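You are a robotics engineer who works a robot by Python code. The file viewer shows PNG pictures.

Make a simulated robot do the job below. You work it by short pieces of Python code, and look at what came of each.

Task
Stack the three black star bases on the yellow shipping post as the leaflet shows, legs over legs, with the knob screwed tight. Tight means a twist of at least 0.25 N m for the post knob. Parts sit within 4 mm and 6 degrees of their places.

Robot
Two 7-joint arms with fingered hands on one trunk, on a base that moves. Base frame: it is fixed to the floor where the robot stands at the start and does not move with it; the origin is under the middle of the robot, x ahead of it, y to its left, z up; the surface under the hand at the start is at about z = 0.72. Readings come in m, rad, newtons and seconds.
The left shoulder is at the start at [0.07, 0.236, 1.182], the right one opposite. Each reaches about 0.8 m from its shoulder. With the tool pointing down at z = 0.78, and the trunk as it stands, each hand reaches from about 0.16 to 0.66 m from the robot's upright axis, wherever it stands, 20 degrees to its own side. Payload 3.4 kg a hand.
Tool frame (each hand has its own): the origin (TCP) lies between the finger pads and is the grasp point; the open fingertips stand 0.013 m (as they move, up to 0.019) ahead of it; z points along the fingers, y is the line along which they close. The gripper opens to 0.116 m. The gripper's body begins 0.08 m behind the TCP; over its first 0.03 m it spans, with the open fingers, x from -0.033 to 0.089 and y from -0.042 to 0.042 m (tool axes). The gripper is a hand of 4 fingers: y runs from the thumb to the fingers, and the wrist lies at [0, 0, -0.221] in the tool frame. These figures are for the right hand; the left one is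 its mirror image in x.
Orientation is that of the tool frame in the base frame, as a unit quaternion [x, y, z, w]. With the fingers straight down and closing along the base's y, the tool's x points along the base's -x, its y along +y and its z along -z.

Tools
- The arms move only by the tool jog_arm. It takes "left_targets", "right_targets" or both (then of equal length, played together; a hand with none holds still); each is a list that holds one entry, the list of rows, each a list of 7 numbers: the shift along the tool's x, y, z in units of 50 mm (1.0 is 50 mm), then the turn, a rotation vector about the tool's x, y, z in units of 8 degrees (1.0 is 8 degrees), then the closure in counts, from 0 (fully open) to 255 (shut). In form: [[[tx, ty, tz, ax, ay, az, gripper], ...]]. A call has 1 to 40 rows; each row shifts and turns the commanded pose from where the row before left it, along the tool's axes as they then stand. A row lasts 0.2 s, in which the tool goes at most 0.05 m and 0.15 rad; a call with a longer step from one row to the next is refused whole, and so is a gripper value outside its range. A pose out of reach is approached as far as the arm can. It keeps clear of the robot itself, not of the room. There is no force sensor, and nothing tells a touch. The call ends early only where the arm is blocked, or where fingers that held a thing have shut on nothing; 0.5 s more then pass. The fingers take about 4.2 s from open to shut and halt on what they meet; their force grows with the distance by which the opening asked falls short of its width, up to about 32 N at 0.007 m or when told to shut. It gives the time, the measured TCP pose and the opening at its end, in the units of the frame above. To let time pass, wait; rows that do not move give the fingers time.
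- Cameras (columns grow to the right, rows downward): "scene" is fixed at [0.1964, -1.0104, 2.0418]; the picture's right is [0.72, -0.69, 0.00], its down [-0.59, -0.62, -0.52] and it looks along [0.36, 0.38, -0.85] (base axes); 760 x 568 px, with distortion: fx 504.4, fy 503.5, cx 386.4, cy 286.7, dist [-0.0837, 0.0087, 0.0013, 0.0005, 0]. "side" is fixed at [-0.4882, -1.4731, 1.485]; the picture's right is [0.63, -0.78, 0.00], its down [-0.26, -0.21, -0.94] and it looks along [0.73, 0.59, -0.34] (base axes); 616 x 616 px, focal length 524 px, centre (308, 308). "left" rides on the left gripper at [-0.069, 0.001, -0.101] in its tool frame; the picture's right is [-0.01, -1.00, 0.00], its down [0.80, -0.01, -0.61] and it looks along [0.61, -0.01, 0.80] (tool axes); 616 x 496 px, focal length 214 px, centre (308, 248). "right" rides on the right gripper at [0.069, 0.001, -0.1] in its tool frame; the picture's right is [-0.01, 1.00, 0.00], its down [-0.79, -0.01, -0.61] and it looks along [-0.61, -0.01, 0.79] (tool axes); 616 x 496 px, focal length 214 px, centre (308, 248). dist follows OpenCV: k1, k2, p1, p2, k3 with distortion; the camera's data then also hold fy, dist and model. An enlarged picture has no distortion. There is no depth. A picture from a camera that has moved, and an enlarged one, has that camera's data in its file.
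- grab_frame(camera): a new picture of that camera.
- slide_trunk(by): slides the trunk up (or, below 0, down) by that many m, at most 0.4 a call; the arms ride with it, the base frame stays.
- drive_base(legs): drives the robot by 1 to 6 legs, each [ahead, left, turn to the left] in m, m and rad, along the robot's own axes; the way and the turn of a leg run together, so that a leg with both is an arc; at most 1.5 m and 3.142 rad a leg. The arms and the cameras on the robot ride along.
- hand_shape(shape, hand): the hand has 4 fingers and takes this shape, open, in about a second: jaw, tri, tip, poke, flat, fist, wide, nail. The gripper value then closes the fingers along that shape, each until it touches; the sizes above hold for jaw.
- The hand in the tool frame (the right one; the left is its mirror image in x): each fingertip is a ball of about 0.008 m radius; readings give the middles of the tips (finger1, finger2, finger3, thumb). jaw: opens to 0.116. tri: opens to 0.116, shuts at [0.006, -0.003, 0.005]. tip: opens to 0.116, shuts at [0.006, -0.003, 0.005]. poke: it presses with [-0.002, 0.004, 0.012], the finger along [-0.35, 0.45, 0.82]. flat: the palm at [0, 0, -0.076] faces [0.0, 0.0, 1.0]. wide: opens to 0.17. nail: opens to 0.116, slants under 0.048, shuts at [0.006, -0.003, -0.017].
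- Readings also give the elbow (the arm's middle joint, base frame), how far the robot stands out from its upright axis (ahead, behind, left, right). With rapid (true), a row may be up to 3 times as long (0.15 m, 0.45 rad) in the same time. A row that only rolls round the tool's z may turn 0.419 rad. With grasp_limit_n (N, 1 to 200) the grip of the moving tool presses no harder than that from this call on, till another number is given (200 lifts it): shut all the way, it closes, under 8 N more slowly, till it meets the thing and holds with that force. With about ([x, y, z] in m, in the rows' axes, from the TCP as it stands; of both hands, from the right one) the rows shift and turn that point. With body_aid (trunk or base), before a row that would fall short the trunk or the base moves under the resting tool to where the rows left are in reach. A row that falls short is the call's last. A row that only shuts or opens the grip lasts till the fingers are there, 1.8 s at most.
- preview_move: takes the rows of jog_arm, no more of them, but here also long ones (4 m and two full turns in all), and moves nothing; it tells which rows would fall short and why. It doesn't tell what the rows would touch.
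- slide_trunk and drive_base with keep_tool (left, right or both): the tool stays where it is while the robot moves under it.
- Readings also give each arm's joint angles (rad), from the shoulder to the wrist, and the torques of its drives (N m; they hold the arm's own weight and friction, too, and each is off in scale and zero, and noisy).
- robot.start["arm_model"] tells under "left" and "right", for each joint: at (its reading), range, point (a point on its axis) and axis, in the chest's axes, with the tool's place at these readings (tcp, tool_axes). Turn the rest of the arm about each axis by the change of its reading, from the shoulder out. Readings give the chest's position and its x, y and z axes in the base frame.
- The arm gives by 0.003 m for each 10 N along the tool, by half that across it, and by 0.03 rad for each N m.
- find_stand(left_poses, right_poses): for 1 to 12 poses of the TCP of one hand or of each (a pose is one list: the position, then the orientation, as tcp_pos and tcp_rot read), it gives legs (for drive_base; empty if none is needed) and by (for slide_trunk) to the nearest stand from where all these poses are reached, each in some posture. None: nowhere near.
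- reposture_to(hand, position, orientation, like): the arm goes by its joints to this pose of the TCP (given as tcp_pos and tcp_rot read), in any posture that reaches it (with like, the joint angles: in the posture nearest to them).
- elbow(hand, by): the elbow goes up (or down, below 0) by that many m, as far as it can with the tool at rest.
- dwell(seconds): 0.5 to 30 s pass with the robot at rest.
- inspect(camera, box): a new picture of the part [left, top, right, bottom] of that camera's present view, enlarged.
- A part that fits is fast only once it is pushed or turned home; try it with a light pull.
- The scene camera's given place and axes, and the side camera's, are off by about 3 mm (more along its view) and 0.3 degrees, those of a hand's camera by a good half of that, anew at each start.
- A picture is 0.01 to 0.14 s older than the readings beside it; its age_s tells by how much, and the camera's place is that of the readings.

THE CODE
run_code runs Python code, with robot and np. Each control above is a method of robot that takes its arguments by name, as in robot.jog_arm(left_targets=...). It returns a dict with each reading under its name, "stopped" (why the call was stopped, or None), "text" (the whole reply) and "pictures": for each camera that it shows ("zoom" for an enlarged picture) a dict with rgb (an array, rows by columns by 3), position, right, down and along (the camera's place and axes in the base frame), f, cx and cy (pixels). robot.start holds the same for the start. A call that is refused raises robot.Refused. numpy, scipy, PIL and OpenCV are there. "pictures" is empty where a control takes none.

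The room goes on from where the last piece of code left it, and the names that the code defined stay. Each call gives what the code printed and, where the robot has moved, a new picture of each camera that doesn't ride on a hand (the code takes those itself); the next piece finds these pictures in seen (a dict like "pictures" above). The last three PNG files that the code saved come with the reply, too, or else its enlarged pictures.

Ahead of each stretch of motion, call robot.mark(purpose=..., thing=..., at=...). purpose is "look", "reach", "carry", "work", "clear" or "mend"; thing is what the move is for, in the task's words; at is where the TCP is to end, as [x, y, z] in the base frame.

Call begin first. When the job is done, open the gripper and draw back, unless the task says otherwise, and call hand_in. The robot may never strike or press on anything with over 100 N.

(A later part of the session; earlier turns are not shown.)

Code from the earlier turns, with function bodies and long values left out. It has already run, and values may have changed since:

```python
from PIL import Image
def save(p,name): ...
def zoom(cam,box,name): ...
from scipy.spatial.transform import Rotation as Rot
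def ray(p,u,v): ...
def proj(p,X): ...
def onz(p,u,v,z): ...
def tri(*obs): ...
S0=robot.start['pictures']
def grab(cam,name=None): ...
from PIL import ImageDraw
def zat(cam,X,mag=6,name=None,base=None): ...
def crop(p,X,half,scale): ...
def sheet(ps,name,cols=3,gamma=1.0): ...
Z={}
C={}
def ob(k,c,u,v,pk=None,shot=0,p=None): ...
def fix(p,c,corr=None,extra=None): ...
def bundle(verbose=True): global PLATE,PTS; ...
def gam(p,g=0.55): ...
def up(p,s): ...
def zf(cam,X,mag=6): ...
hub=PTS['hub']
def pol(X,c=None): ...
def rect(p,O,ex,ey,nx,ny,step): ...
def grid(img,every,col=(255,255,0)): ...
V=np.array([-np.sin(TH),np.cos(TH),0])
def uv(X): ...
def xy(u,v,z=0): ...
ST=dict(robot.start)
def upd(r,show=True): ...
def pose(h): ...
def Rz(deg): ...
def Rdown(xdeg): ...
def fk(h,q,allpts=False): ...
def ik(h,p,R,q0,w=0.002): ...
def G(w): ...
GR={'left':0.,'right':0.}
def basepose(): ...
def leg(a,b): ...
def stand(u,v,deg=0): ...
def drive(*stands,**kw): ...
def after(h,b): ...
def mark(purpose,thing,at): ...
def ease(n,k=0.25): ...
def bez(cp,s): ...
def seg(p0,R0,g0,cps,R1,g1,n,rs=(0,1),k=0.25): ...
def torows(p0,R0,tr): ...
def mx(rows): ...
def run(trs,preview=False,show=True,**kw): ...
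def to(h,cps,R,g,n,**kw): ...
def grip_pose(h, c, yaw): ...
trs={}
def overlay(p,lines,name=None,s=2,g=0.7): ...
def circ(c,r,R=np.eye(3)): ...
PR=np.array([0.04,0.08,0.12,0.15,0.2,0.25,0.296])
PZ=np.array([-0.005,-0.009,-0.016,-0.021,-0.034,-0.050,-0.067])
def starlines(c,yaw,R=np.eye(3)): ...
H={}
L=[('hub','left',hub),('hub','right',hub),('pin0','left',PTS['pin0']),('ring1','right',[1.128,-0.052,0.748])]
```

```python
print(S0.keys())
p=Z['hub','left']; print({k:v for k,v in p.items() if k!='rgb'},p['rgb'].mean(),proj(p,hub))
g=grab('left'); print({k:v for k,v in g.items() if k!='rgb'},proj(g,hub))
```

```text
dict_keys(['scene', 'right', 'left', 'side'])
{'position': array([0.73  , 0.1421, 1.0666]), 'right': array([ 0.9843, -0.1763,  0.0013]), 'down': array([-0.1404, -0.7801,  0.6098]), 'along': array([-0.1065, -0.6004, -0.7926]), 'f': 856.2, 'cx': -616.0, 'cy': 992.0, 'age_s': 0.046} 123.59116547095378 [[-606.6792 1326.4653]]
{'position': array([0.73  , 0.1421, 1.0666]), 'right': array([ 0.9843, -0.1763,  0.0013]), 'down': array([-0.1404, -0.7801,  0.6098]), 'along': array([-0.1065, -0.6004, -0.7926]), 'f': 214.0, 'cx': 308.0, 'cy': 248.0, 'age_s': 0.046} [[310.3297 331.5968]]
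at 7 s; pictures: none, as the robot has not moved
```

```python
S0={k:S0[k] for k in('scene','side')}
for k,c,X in L:
    Z[k,c]=zat(c,X,4 if k=='hub' else 6); C[k,c]=crop(Z[k,c],X,200,1.25)
sheet([C[k,c] for k,c,X in L],'s_h.png',cols=2,gamma=0.6)
```

```text
at 7 s; pictures: s_h.png
```

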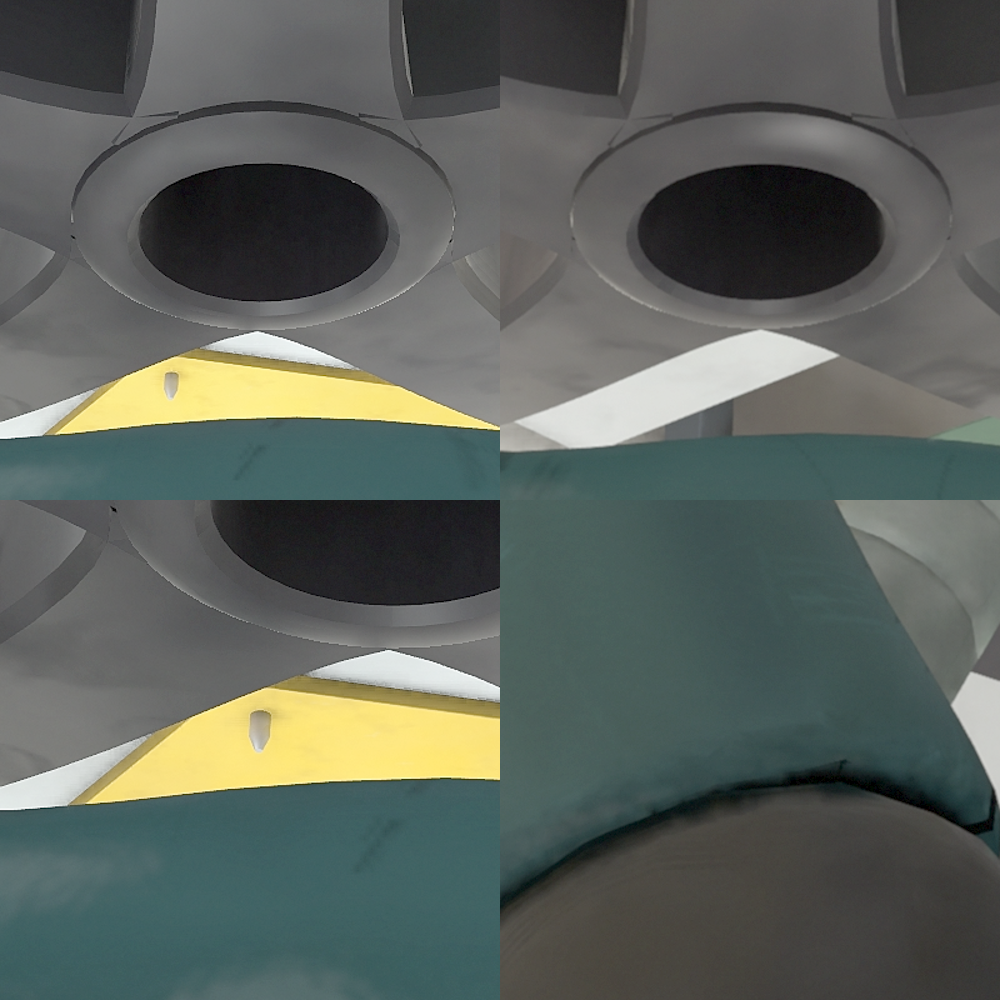

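```python
def cfit(p,pts,z):
    X=np.array([onz(p,u,v,z) for u,v in pts])[:,:2]
    A=np.c_[2*X,np.ones(len(X))]; s=np.linalg.lstsq(A,(X**2).sum(1),rcond=None)[0]
    c=np.array([s[0],s[1],z]); return c,float(np.sqrt(s[2]+s[0]**2+s[1]**2)),proj(p,c)[0]
c,r_,w=cfit(C['hub','left'],[(265,163),(262,317),(127,240),(400,240)],0.949); print(c,r_,w); ob('hub','left',*w,shot=1)
c,r_,w=cfit(C['hub','right'],[(262,164),(262,316),(127,240),(396,240)],0.949); print(c,r_,w); ob('hub','right',*w,shot=1)
ob('pin0','left',259,250,shot=1)
bundle()
hub=PTS['hub']
for h in('left','right'):
    H[h]=overlay(fix(grab(h),h),starlines(hub,-29.6),None,s=1.3)
sheet([H['left'],H['right']],'z1.png',cols=2)
C['ring2','right']=crop(zat('right',[1.085,-0.307,0.75]),[1.085,-0.307,0.75],200,2); save(C['ring2','right'],'z2.png')
```

```text
[ 0.7008 -0.0492  0.949 ] 0.02698027767694753 [263.4059 246.0933]
[ 0.6968 -0.0473  0.949 ] 0.02699019650222073 [261.5909 245.9744]
post scene 0 [-0.02 -0.06 -0.02]
post side 0 [0.01 0.   0.04]
post right 0 [ 0.03  0.03 -0.02]
knob scene 0 [-0.11  0.09  0.01]
knob side 0 [ 0.08 -0.09 -0.02]
knob right 0 [0.03 0.01 0.01]
washer scene 0 [ 0.07 -0.1  -0.01]
washer side 0 [-0.07  0.1   0.01]
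hub scene 0 [-0.1   0.11  0.05]
hub side 0 [-0.16  0.05 -0.22]
pin0 scene 0 [-0.04 -0.04 -0.02]
pin1 scene 0 [ 0.01 -0.01 -0.  ]
pin2 scene 0 [0.03 0.09 0.  ]
pin3 scene 0 [0.07 0.07 0.03]
pin4 scene 0 [ 0.03 -0.06 -0.  ]
pin0 side 0 [0.03 0.   0.04]
pin1 side 0 [-0.09  0.08 -0.02]
pin2 side 0 [ 0.03 -0.    0.03]
pin3 side 0 [-0.01 -0.07 -0.05]
pin0 right 0 [-0.02 -0.06  0.01]
pin1 right 0 [-0.04  0.01 -0.02]
corner scene 0 [-0.47  0.06 -0.01]
corner side 0 [ 0.49 -0.24 -0.01]
corner left 0 [-0.02  0.18  0.03]
hub left 1 [-0.08  0.03 -0.02]
hub right 1 [ 0.33 -0.18  0.19]
pin0 left 1 [-0.02  0.01 -0.  ]
cost 3.0791717741189624
scene [ 0.0002  0.0012 -0.0002 -0.0026  0.0002 -0.0045]
side [-0.0001 -0.0006  0.0022  0.0005 -0.0011 -0.0013]
left [-0.0014 -0.0001  0.0001  0.0003 -0.0021  0.0004]
right [-0.0011  0.0004  0.0003  0.0007 -0.0008  0.0006]
plate [ 0.6142 -0.8366  1.7548  0.2979  0.7438  1.0478] 100.54381995020142 sd [0.0014 0.0019 0.0015 0.0007 0.0019 0.0017]
{'knob': array([ 0.502 , -0.4627,  0.743 ]), 'washer': array([ 1.1346, -0.1662,  0.7347]), 'hub': array([ 0.6988, -0.0481,  0.949 ]), 'corner': array([0.416 , 0.4161, 0.7214])}
{('left', 0): array([-0.0001,  0.    , -0.    , -0.    , -0.0002, -0.0001]), ('left', 1): array([-0.0002, -0.    ,  0.    ,  0.0001, -0.0004,  0.0002]), ('right', 0): array([-0.    , -0.    ,  0.0001,  0.0003, -0.0001,  0.0001]), ('right', 1): array([-0.0002,  0.0001, -0.0001, -0.0001, -0.0002,  0.0001])}
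at 7 s; pictures: z1.png, z2.png
```

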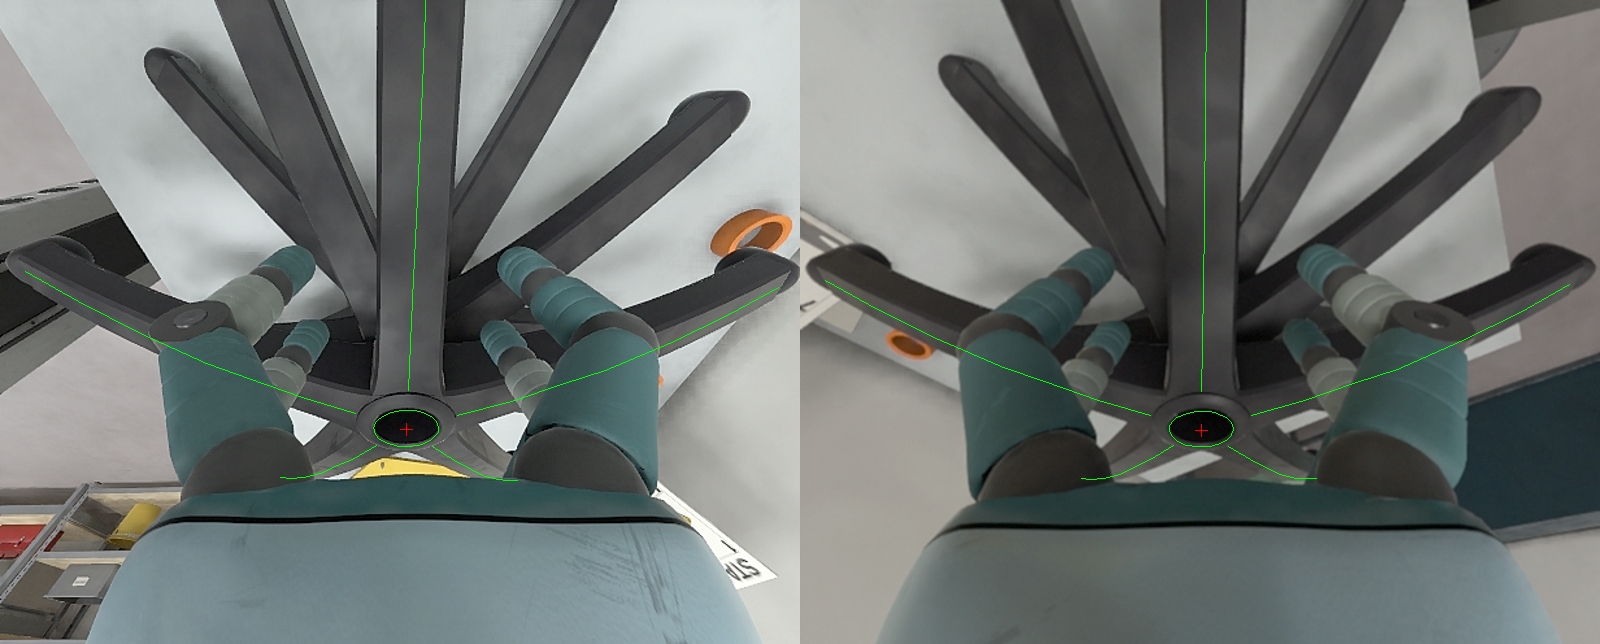

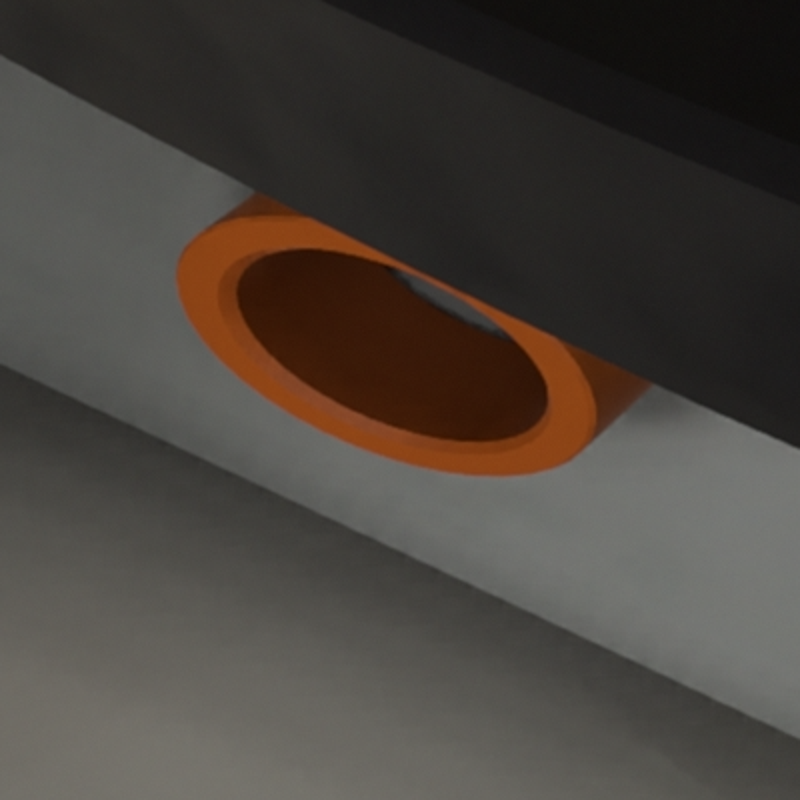

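```python
print(ST['left_fingertips'],ST['right_fingertips'])
ZG=-0.032
trs={}
for h in('left','right'):
    p,R=grip_pose(h,hub,-29.35)
    trs[h]=to(h,[p],R,G(0.056),5)
r=run(trs)
tau0={h:np.array(ST[h+'_joint torques']) for h in('left','right')}
def grip(hs,g,**kw):
    r=robot.jog_arm(**{h+'_targets':[[[0,0,0,0,0,0,float(g)]]] for h in hs},**kw)
    for h in hs: GR[h]=g
    return upd(r)
BOTH=('left','right')
r=grip(BOTH,255)
print(ST['left_fingertips'],ST['right_fingertips'])
for h in BOTH:
    H[h]=overlay(fix(grab(h),h),starlines(hub,-29.35),None,s=1.3)
sheet([H['left'],H['right']],'z1.png',cols=2)
q=overlay(zf('side',hub-[0,0,0.03],3.5),starlines(hub,-29.35),'z2.png',s=1.6)
```

```text
[[-0.0195, 0.0445, 0.0049], [0.0191, 0.0446, 0.0043], [0.0195, -0.0451, 0.0029], [-0.0189, -0.0459, 0.0053]] [[0.0188, 0.0459, 0.0055], [-0.0192, 0.0468, 0.0049], [-0.0194, -0.0453, 0.004], [0.0183, -0.0453, 0.004]]
left 5 rows max (0.0123, 0.004)
right 5 rows max (0.0124, 0.004)
t 8.3 stopped None base [0.1718, 0.0181, -0.144] chest [0.1746, 0.0164, 1.1827]
  left [0.7236 0.0748 0.9163] x [-0.2012 -0.9795 -0.0044] z [ 0.0018  0.0041 -1.    ] gap 0.0555 
    q [ 1.714  0.504 -1.913  1.417 -1.405  1.325  0.815] tau [14.17 -0.19  7.16 -0.12 -0.05 -0.14  0.01] elb [0.5388 0.3125 1.2082]
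  right [ 0.6073 -0.1344  0.9179] x [-0.7323 -0.681  -0.0004] z [ 0.0033 -0.003  -1.    ] gap 0.0558 
    q [ 1.386  0.562 -1.487  1.773 -1.735  1.585  1.878] tau [11.15 -0.33  4.93  1.16 -0.05 -0.06 -0.05] elb [ 0.4295 -0.3834  1.1426]
t 9.9 stopped None base [0.1718, 0.0181, -0.144] chest [0.1762, 0.0163, 1.182]
  left [0.7238 0.075  0.9158] x [-0.2012 -0.9796 -0.001 ] z [-0.0041  0.0018 -1.    ] gap 0.0361 
    q [ 1.714  0.506 -1.911  1.417 -1.403  1.325  0.813] tau [14.56 -0.58  8.09  0.12  0.16 -0.3   0.02] elb [0.5388 0.3125 1.2082]
  right [ 0.6074 -0.1347  0.9174] x [-0.7323 -0.681  -0.0037] z [ 0.0037  0.0015 -1.    ] gap 0.0368 
    q [ 1.384  0.565 -1.487  1.775 -1.733  1.583  1.876] tau [11.75 -0.89  5.5   1.9   0.07 -0.31  0.01] elb [ 0.4277 -0.3816  1.1374]
[[-0.0188, 0.0248, 0.0052], [0.0192, 0.0264, 0.0047], [0.0182, -0.0264, 0.0033], [-0.0185, -0.023, 0.0043]] [[0.0189, 0.0247, 0.0037], [-0.019, 0.0267, 0.0038], [-0.0195, -0.0274, 0.0044], [0.0194, -0.0243, 0.0039]]
at 10 s; pictures: scene, side, z1.png, z2.png
```

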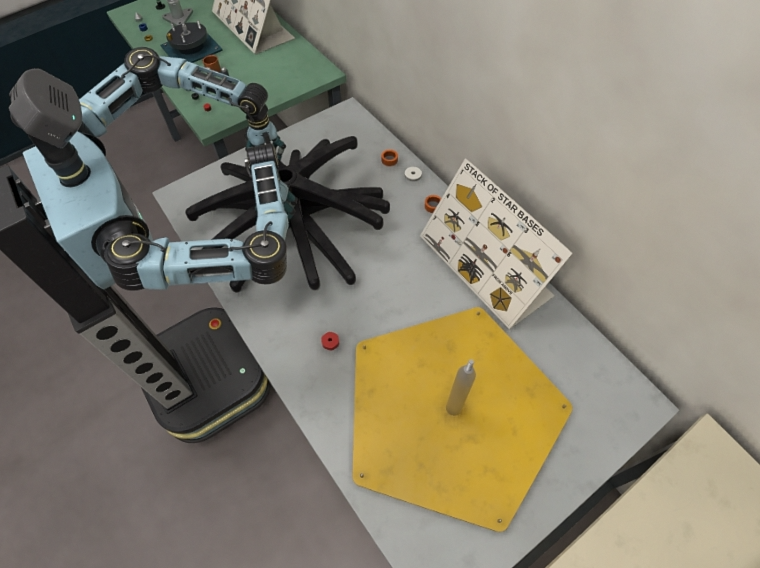

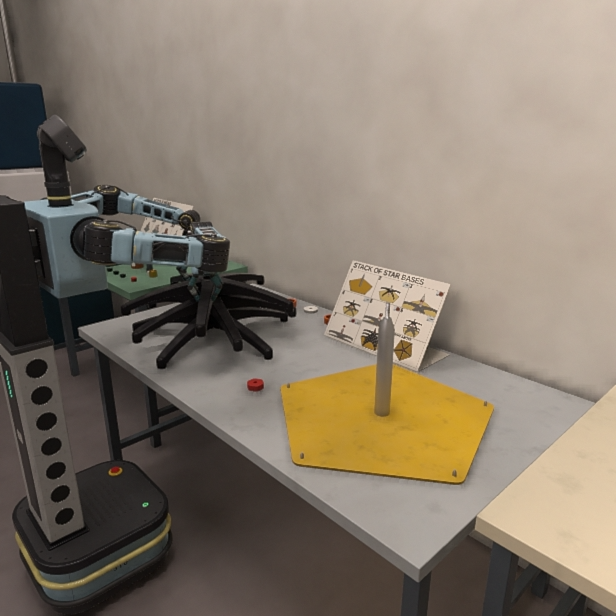

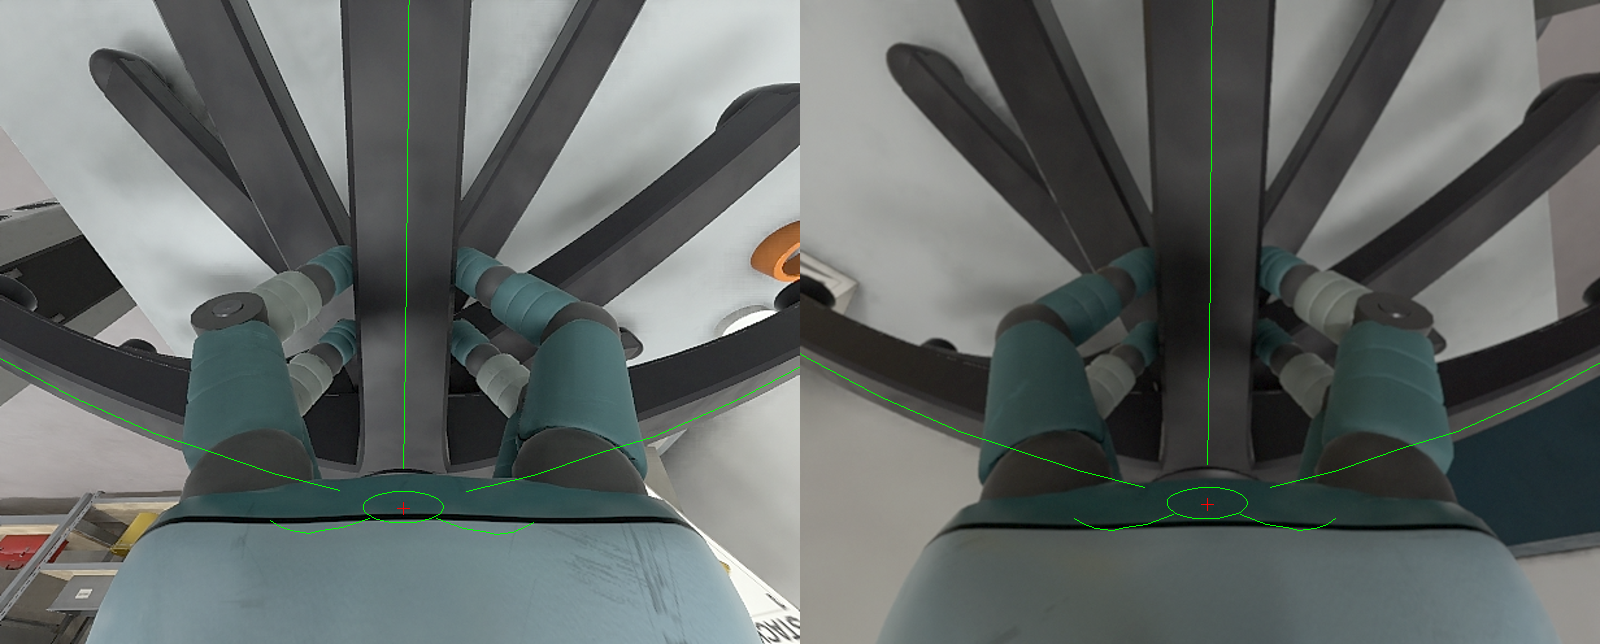

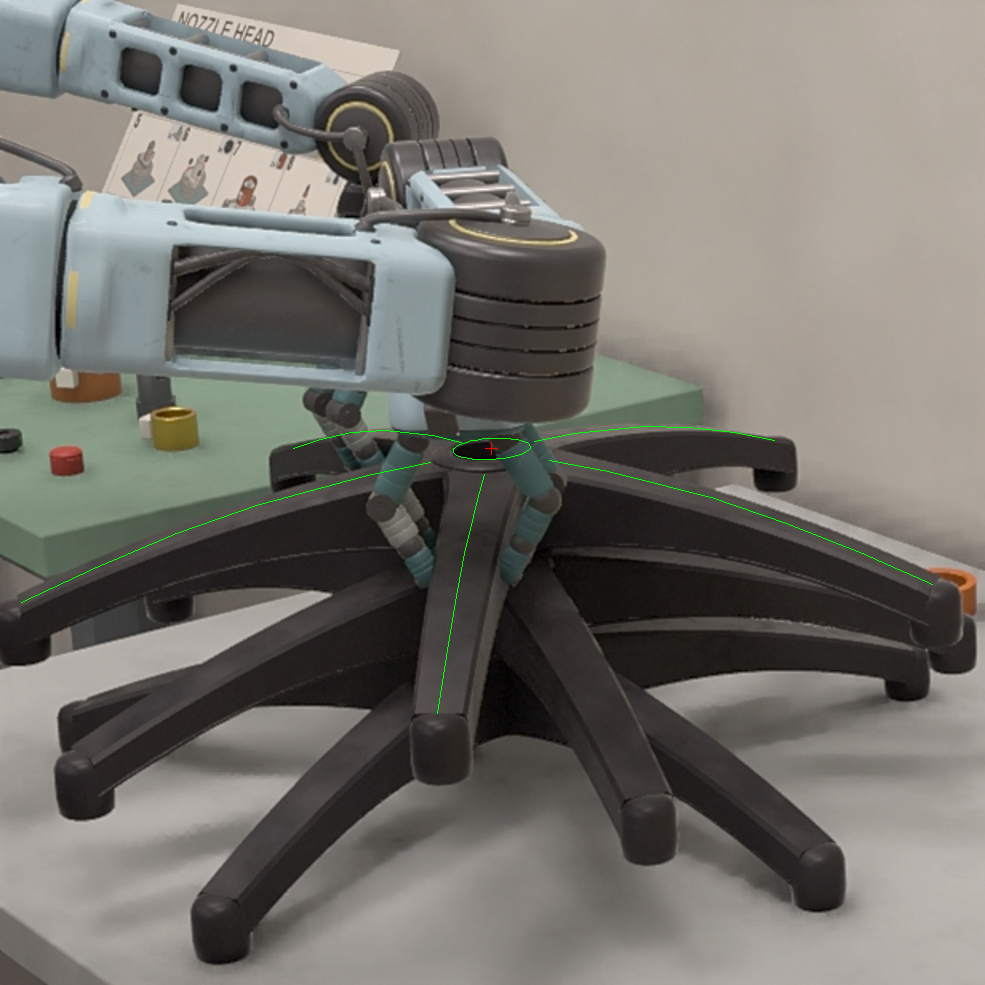

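```python
def both(c,cps,rv,n,rs=(0,1),k=0.25):
    # rigid move of both hands: point c goes along control points cps, turning by rotation vector rv
    c=np.array(c,float); s=ease(n,k); cs=bez([c]+[np.array(x,float) for x in cps],s); trs={}
    for h in BOTH:
        p0,R0=pose(h); tr=[]
        for i in range(n):
            f=np.clip((s[i]-rs[0])/(rs[1]-rs[0]),0,1); Q_=Rot.from_rotvec(np.array(rv,float)*f).as_matrix()
            tr.append((cs[i]+Q_@(p0-c),Q_@R0,GR[h]))
        trs[h]=tr
    return trs
post=PTS['post']; PYAW=np.degrees(PLATE[2])-108
print(PYAW)
mark('carry','first star base',grip_pose('right',[post[0],post[1],0.83],PYAW)[0])
G0={h:pose(h) for h in BOTH}
r=run(both(hub,[hub+[0,0,0.02]],[0,0,0],4))
q=overlay(zf('side',hub-[0,0,0.03],3.2),starlines(hub+[0,0,0.02],-29.35),'z2.png',s=1.8)
q=overlay(zf('scene',hub-[0,0,0.03],3),starlines(hub+[0,0,0.02],-29.35),'z1.png',s=1.6)
```

```text
-7.456180049798576
left 4 rows max (0.0061, 0.0)
right 4 rows max (0.0061, 0.0)
t 11.2 stopped None base [0.1718, 0.0181, -0.144] chest [0.1785, 0.0168, 1.1817]
  left [0.7256 0.0753 0.9364] x [-0.2039 -0.979  -0.0004] z [-0.0097  0.0024 -1.    ] gap 0.0361 
    q [ 1.745  0.511 -1.89   1.421 -1.381  1.37   0.808] tau [18.06 -0.86 10.65 -0.47  0.25 -0.52  0.04] elb [0.5371 0.3142 1.2185]
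  right [ 0.6085 -0.1333  0.9373] x [-0.7323 -0.681   0.0004] z [-0.0033  0.003  -1.    ] gap 0.0368 
    q [ 1.415  0.565 -1.457  1.782 -1.693  1.623  1.881] tau [15.03 -1.96  7.73  1.54 -0.16 -0.4  -0.01] elb [ 0.4293 -0.3842  1.1502]
at 11 s; pictures: scene, side, z2.png, z1.png
```

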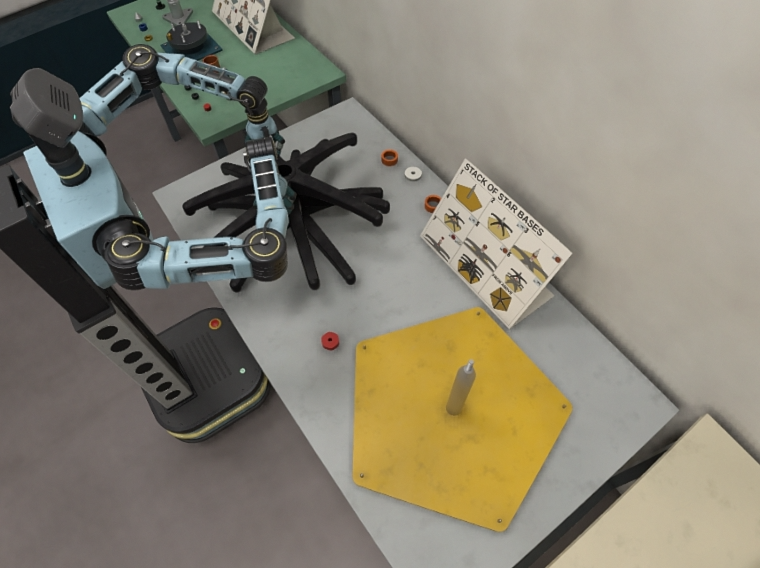

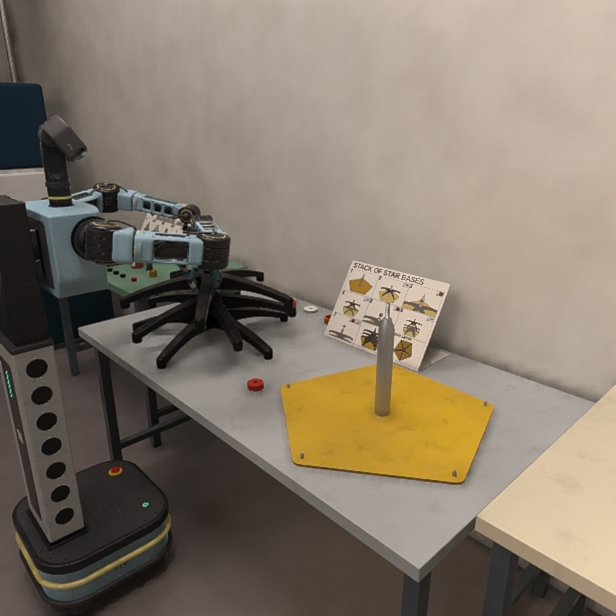

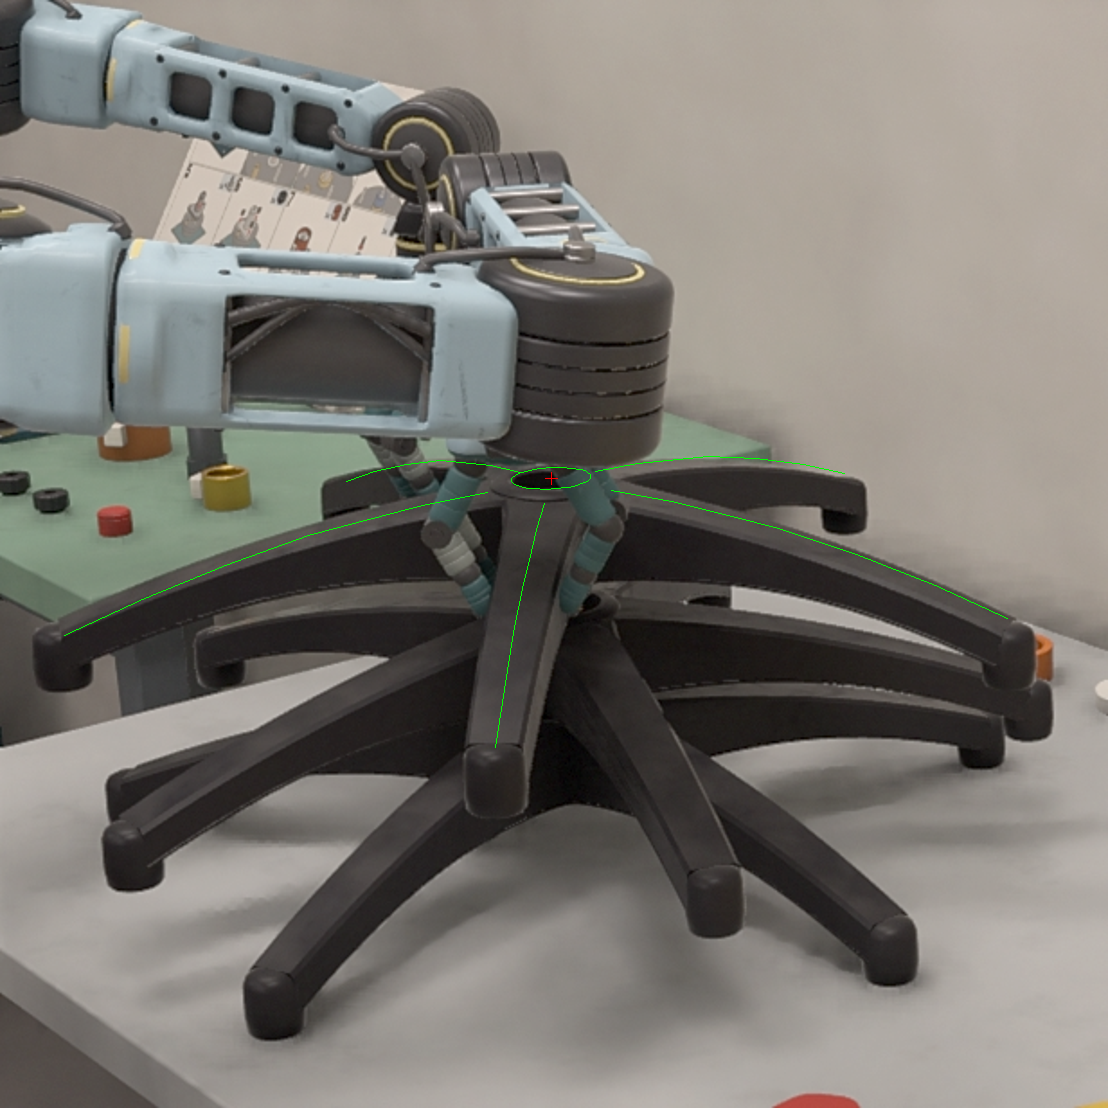

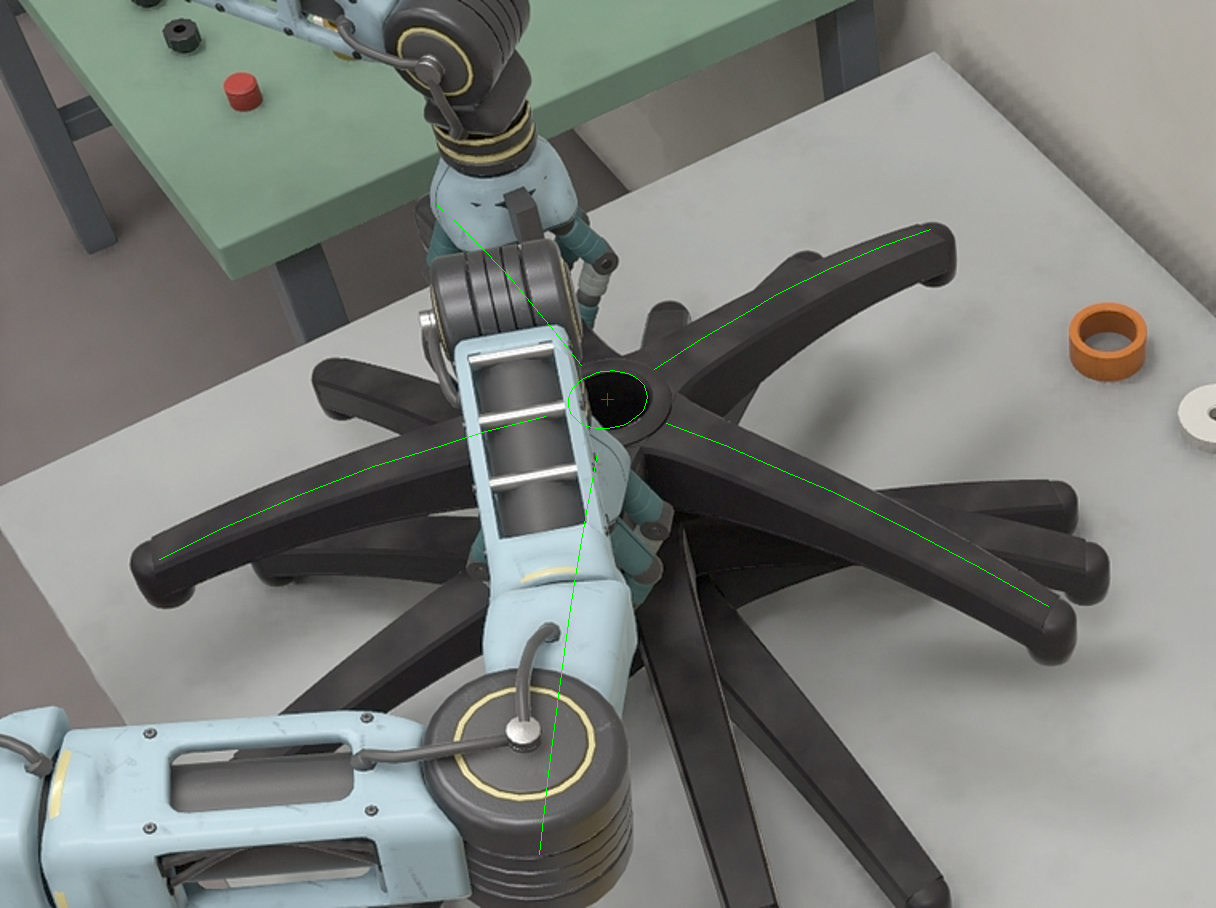

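```python
c=hub+[0.001,0,0.019]
rv=(Rot.from_rotvec(V*np.radians(-0.6))*Rot.from_euler('z',21.5,degrees=True)).as_rotvec()
r=run(both(c,[c+[0,0,0.035]],rv,7))
def held(c0,yaw0):
    # the star's pose as the hands carry it
    cs=[];Rs=[]
    for h in BOTH:
        p,R=pose(h); p0,R0=G0[h]; Rs.append(R@R0.T)
    Rm=Rot.from_matrix(Rs).mean().as_matrix()
    m=np.mean([pose(h)[0] for h in BOTH],0); m0=np.mean([G0[h][0] for h in BOTH],0)
    return m+Rm@(c0-m0), yaw0+np.degrees(np.arctan2(Rm[1,0],Rm[0,0])), Rm[:,2]
print(held(hub,-29.35))
r=upd(robot.slide_trunk(by=0.135))
c,yaw,n=held(hub,-29.35); print(c,yaw,n)
q=overlay(zf('side',c-[0,0,0.03],3.2),starlines(c,yaw),'z2.png',s=1.8)
q=overlay(zf('scene',c-[0,0,0.03],2.7),starlines(c,yaw),'z1.png',s=1.6)
```

```text
left 7 rows max (0.01, 0.064)
right 7 rows max (0.01, 0.064)
t 13.5 stopped None base [0.1718, 0.0181, -0.144] chest [0.1783, 0.0169, 1.1817]
  left [0.6777 0.0761 0.9697] x [ 0.1748 -0.9846  0.0061] z [ 0.0061 -0.0051 -1.    ] gap 0.0361 
    q [ 1.876  0.613 -1.918  1.686 -1.347  1.372  1.332] tau [16.4  -0.24  9.86 -1.26 -0.31 -0.1   0.04] elb [0.5244 0.3424 1.2437]
  right [ 0.646  -0.1603  0.9719] x [-0.4342 -0.9008  0.0043] z [ 0.0043 -0.0068 -1.    ] gap 0.0368 
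    q [ 1.492  0.552 -1.429  1.627 -1.646  1.676  1.367] tau [15.53 -0.18  7.51  1.14 -0.45 -0.15  0.09] elb [ 0.432  -0.3806  1.1687]
(array([ 0.6992, -0.0467,  1.0035]), np.float64(-7.8413091764926435), array([-0.006 ,  0.0074,  1.    ]))
t 15.7 stopped None base [0.1718, 0.0181, -0.144] chest [0.1801, 0.0164, 1.3187]
  left [0.6788 0.0763 1.1037] x [ 0.1748 -0.9846  0.0031] z [ 0.0031 -0.0026 -1.    ] gap 0.0361 
    q [ 1.869  0.613 -1.915  1.686 -1.353  1.372  1.333] tau [15.72  0.14  9.52 -1.24 -0.55  0.05  0.08] elb [0.5271 0.3388 1.377 ]
  right [ 0.6469 -0.1604  1.1059] x [-0.4342 -0.9008  0.0043] z [ 0.0043 -0.0068 -1.    ] gap 0.0368 
    q [ 1.497  0.555 -1.442  1.63  -1.641  1.665  1.37 ] tau [15.43  0.15  7.47  1.01 -0.56  0.15  0.13] elb [ 0.4343 -0.3835  1.3058]
[ 0.7003 -0.0467  1.1374] -7.841806843242448 [-0.0044  0.0061  1.    ]
at 16 s; pictures: scene, side, z2.png, z1.png
```

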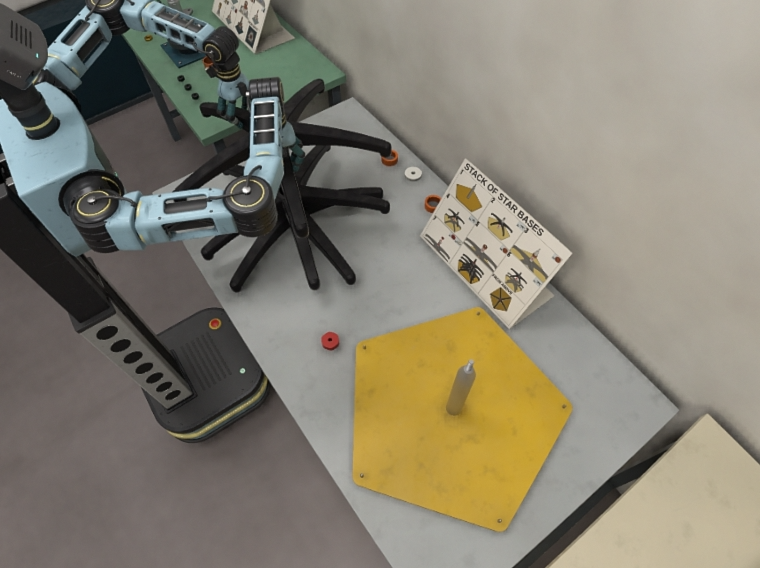

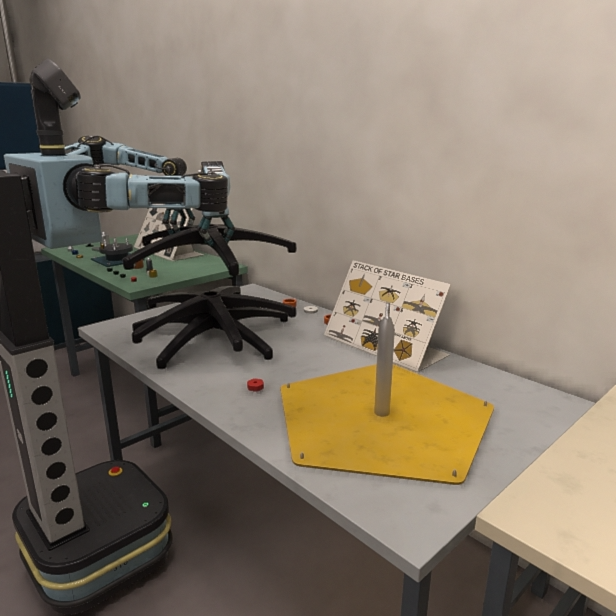

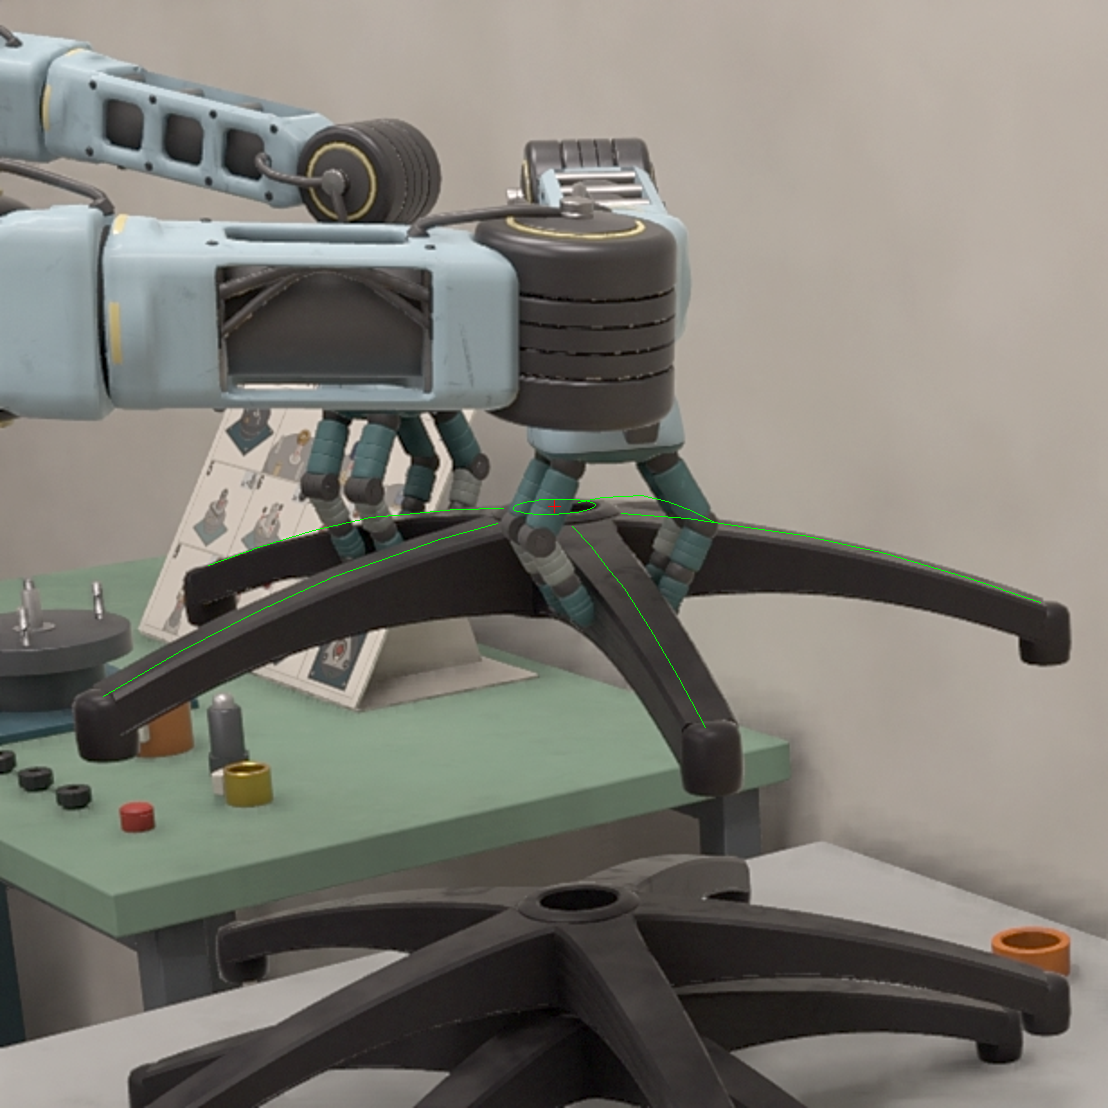

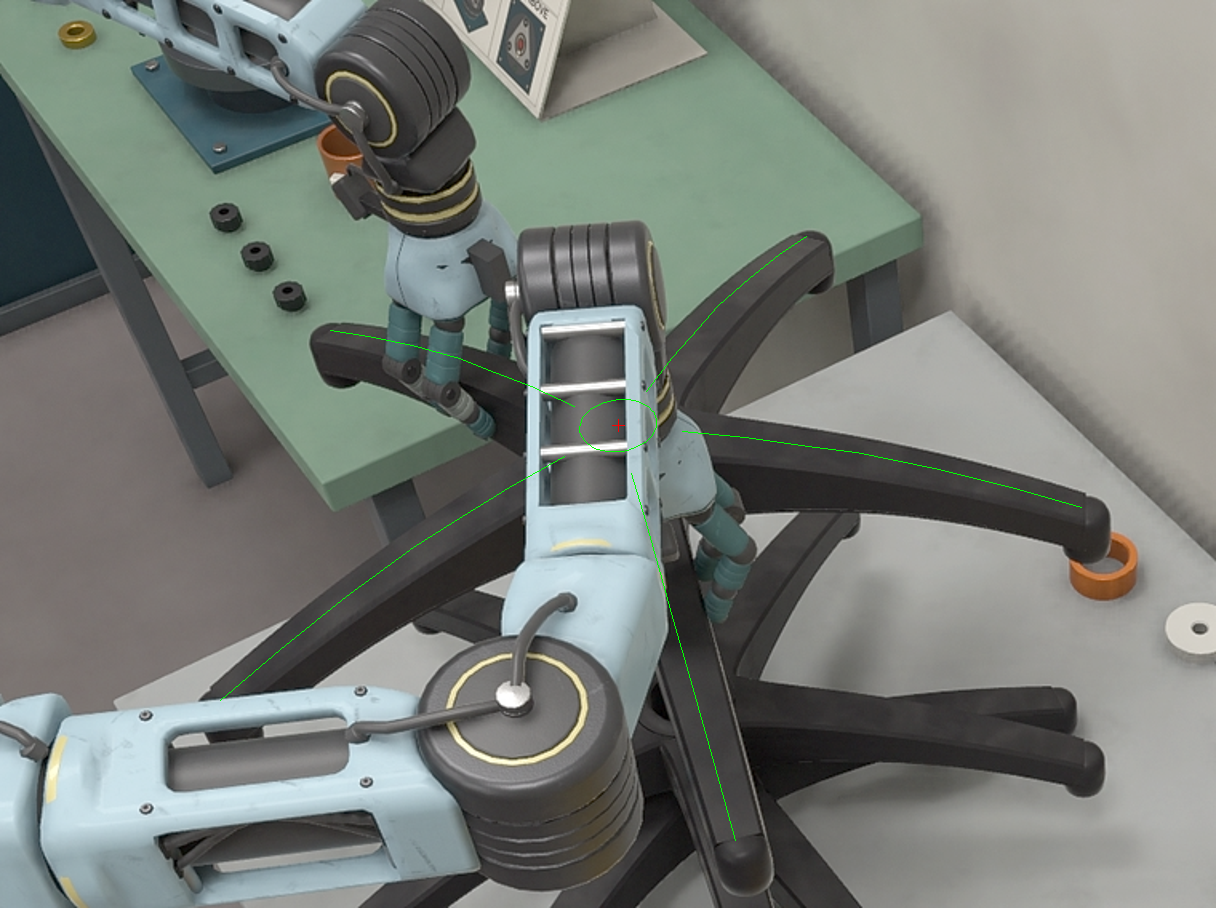

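```python
def basepose():
    b=np.array(ST['robot x, y, heading']); ax=np.array(ST['chest axes'][0])
    return np.array([b[0],b[1],0.5*(b[2]+np.arctan2(ax[1],ax[0]))])
def stand_for(c,target,dth_deg):
    a=basepose(); d=Rz(dth_deg)@(np.array(c)-[a[0],a[1],0])
    return np.array([target[0]-d[0],target[1]-d[1],a[2]+np.radians(dth_deg)])
r=drive(stand_for(c,post,0.0))
c,yaw,n=held(hub,-29.35); print(c,yaw,n,'post',post)
B2=overlay(zf('side',c-[0,0,0.05],2.2),starlines(c,yaw)+[post],'z2.png',s=2)
B1=overlay(zf('scene',c-[0,0,0.03],1.9),starlines(c,yaw)+[post],'z1.png',s=1.8)
```

```text
legs [[0.02944145922535155, -0.7939809974769656, 0.0]] target [ 0.0858 -0.7718 -0.1456]
t 20.7 stopped None base [0.0786, -0.7665, -0.158] chest [0.0872, -0.769, 1.3181]
  left [ 0.587  -0.7165  1.1036] x [ 0.1594 -0.9872  0.0046] z [ 0.0046 -0.0039 -1.    ] gap 0.0361 
    q [ 1.869  0.613 -1.913  1.686 -1.353  1.374  1.333] tau [16.49  0.49  9.45 -1.25 -0.53  0.16  0.07] elb [ 0.4351 -0.4505  1.3793]
  right [ 0.5532 -0.9522  1.1067] x [-0.4487 -0.8937  0.0053] z [ 0.0053 -0.0085 -0.9999] gap 0.0368 
    q [ 1.497  0.555 -1.44   1.63  -1.641  1.667  1.37 ] tau [15.73  0.33  7.3   1.11 -0.54  0.16  0.13] elb [ 0.338  -1.1708  1.3063]
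[ 0.6074 -0.8396  1.1378] -8.750848704963001 [-0.0057  0.0077  1.    ] post [ 0.6142 -0.8366  1.0478]
at 21 s; pictures: scene, side, z2.png, z1.png
```

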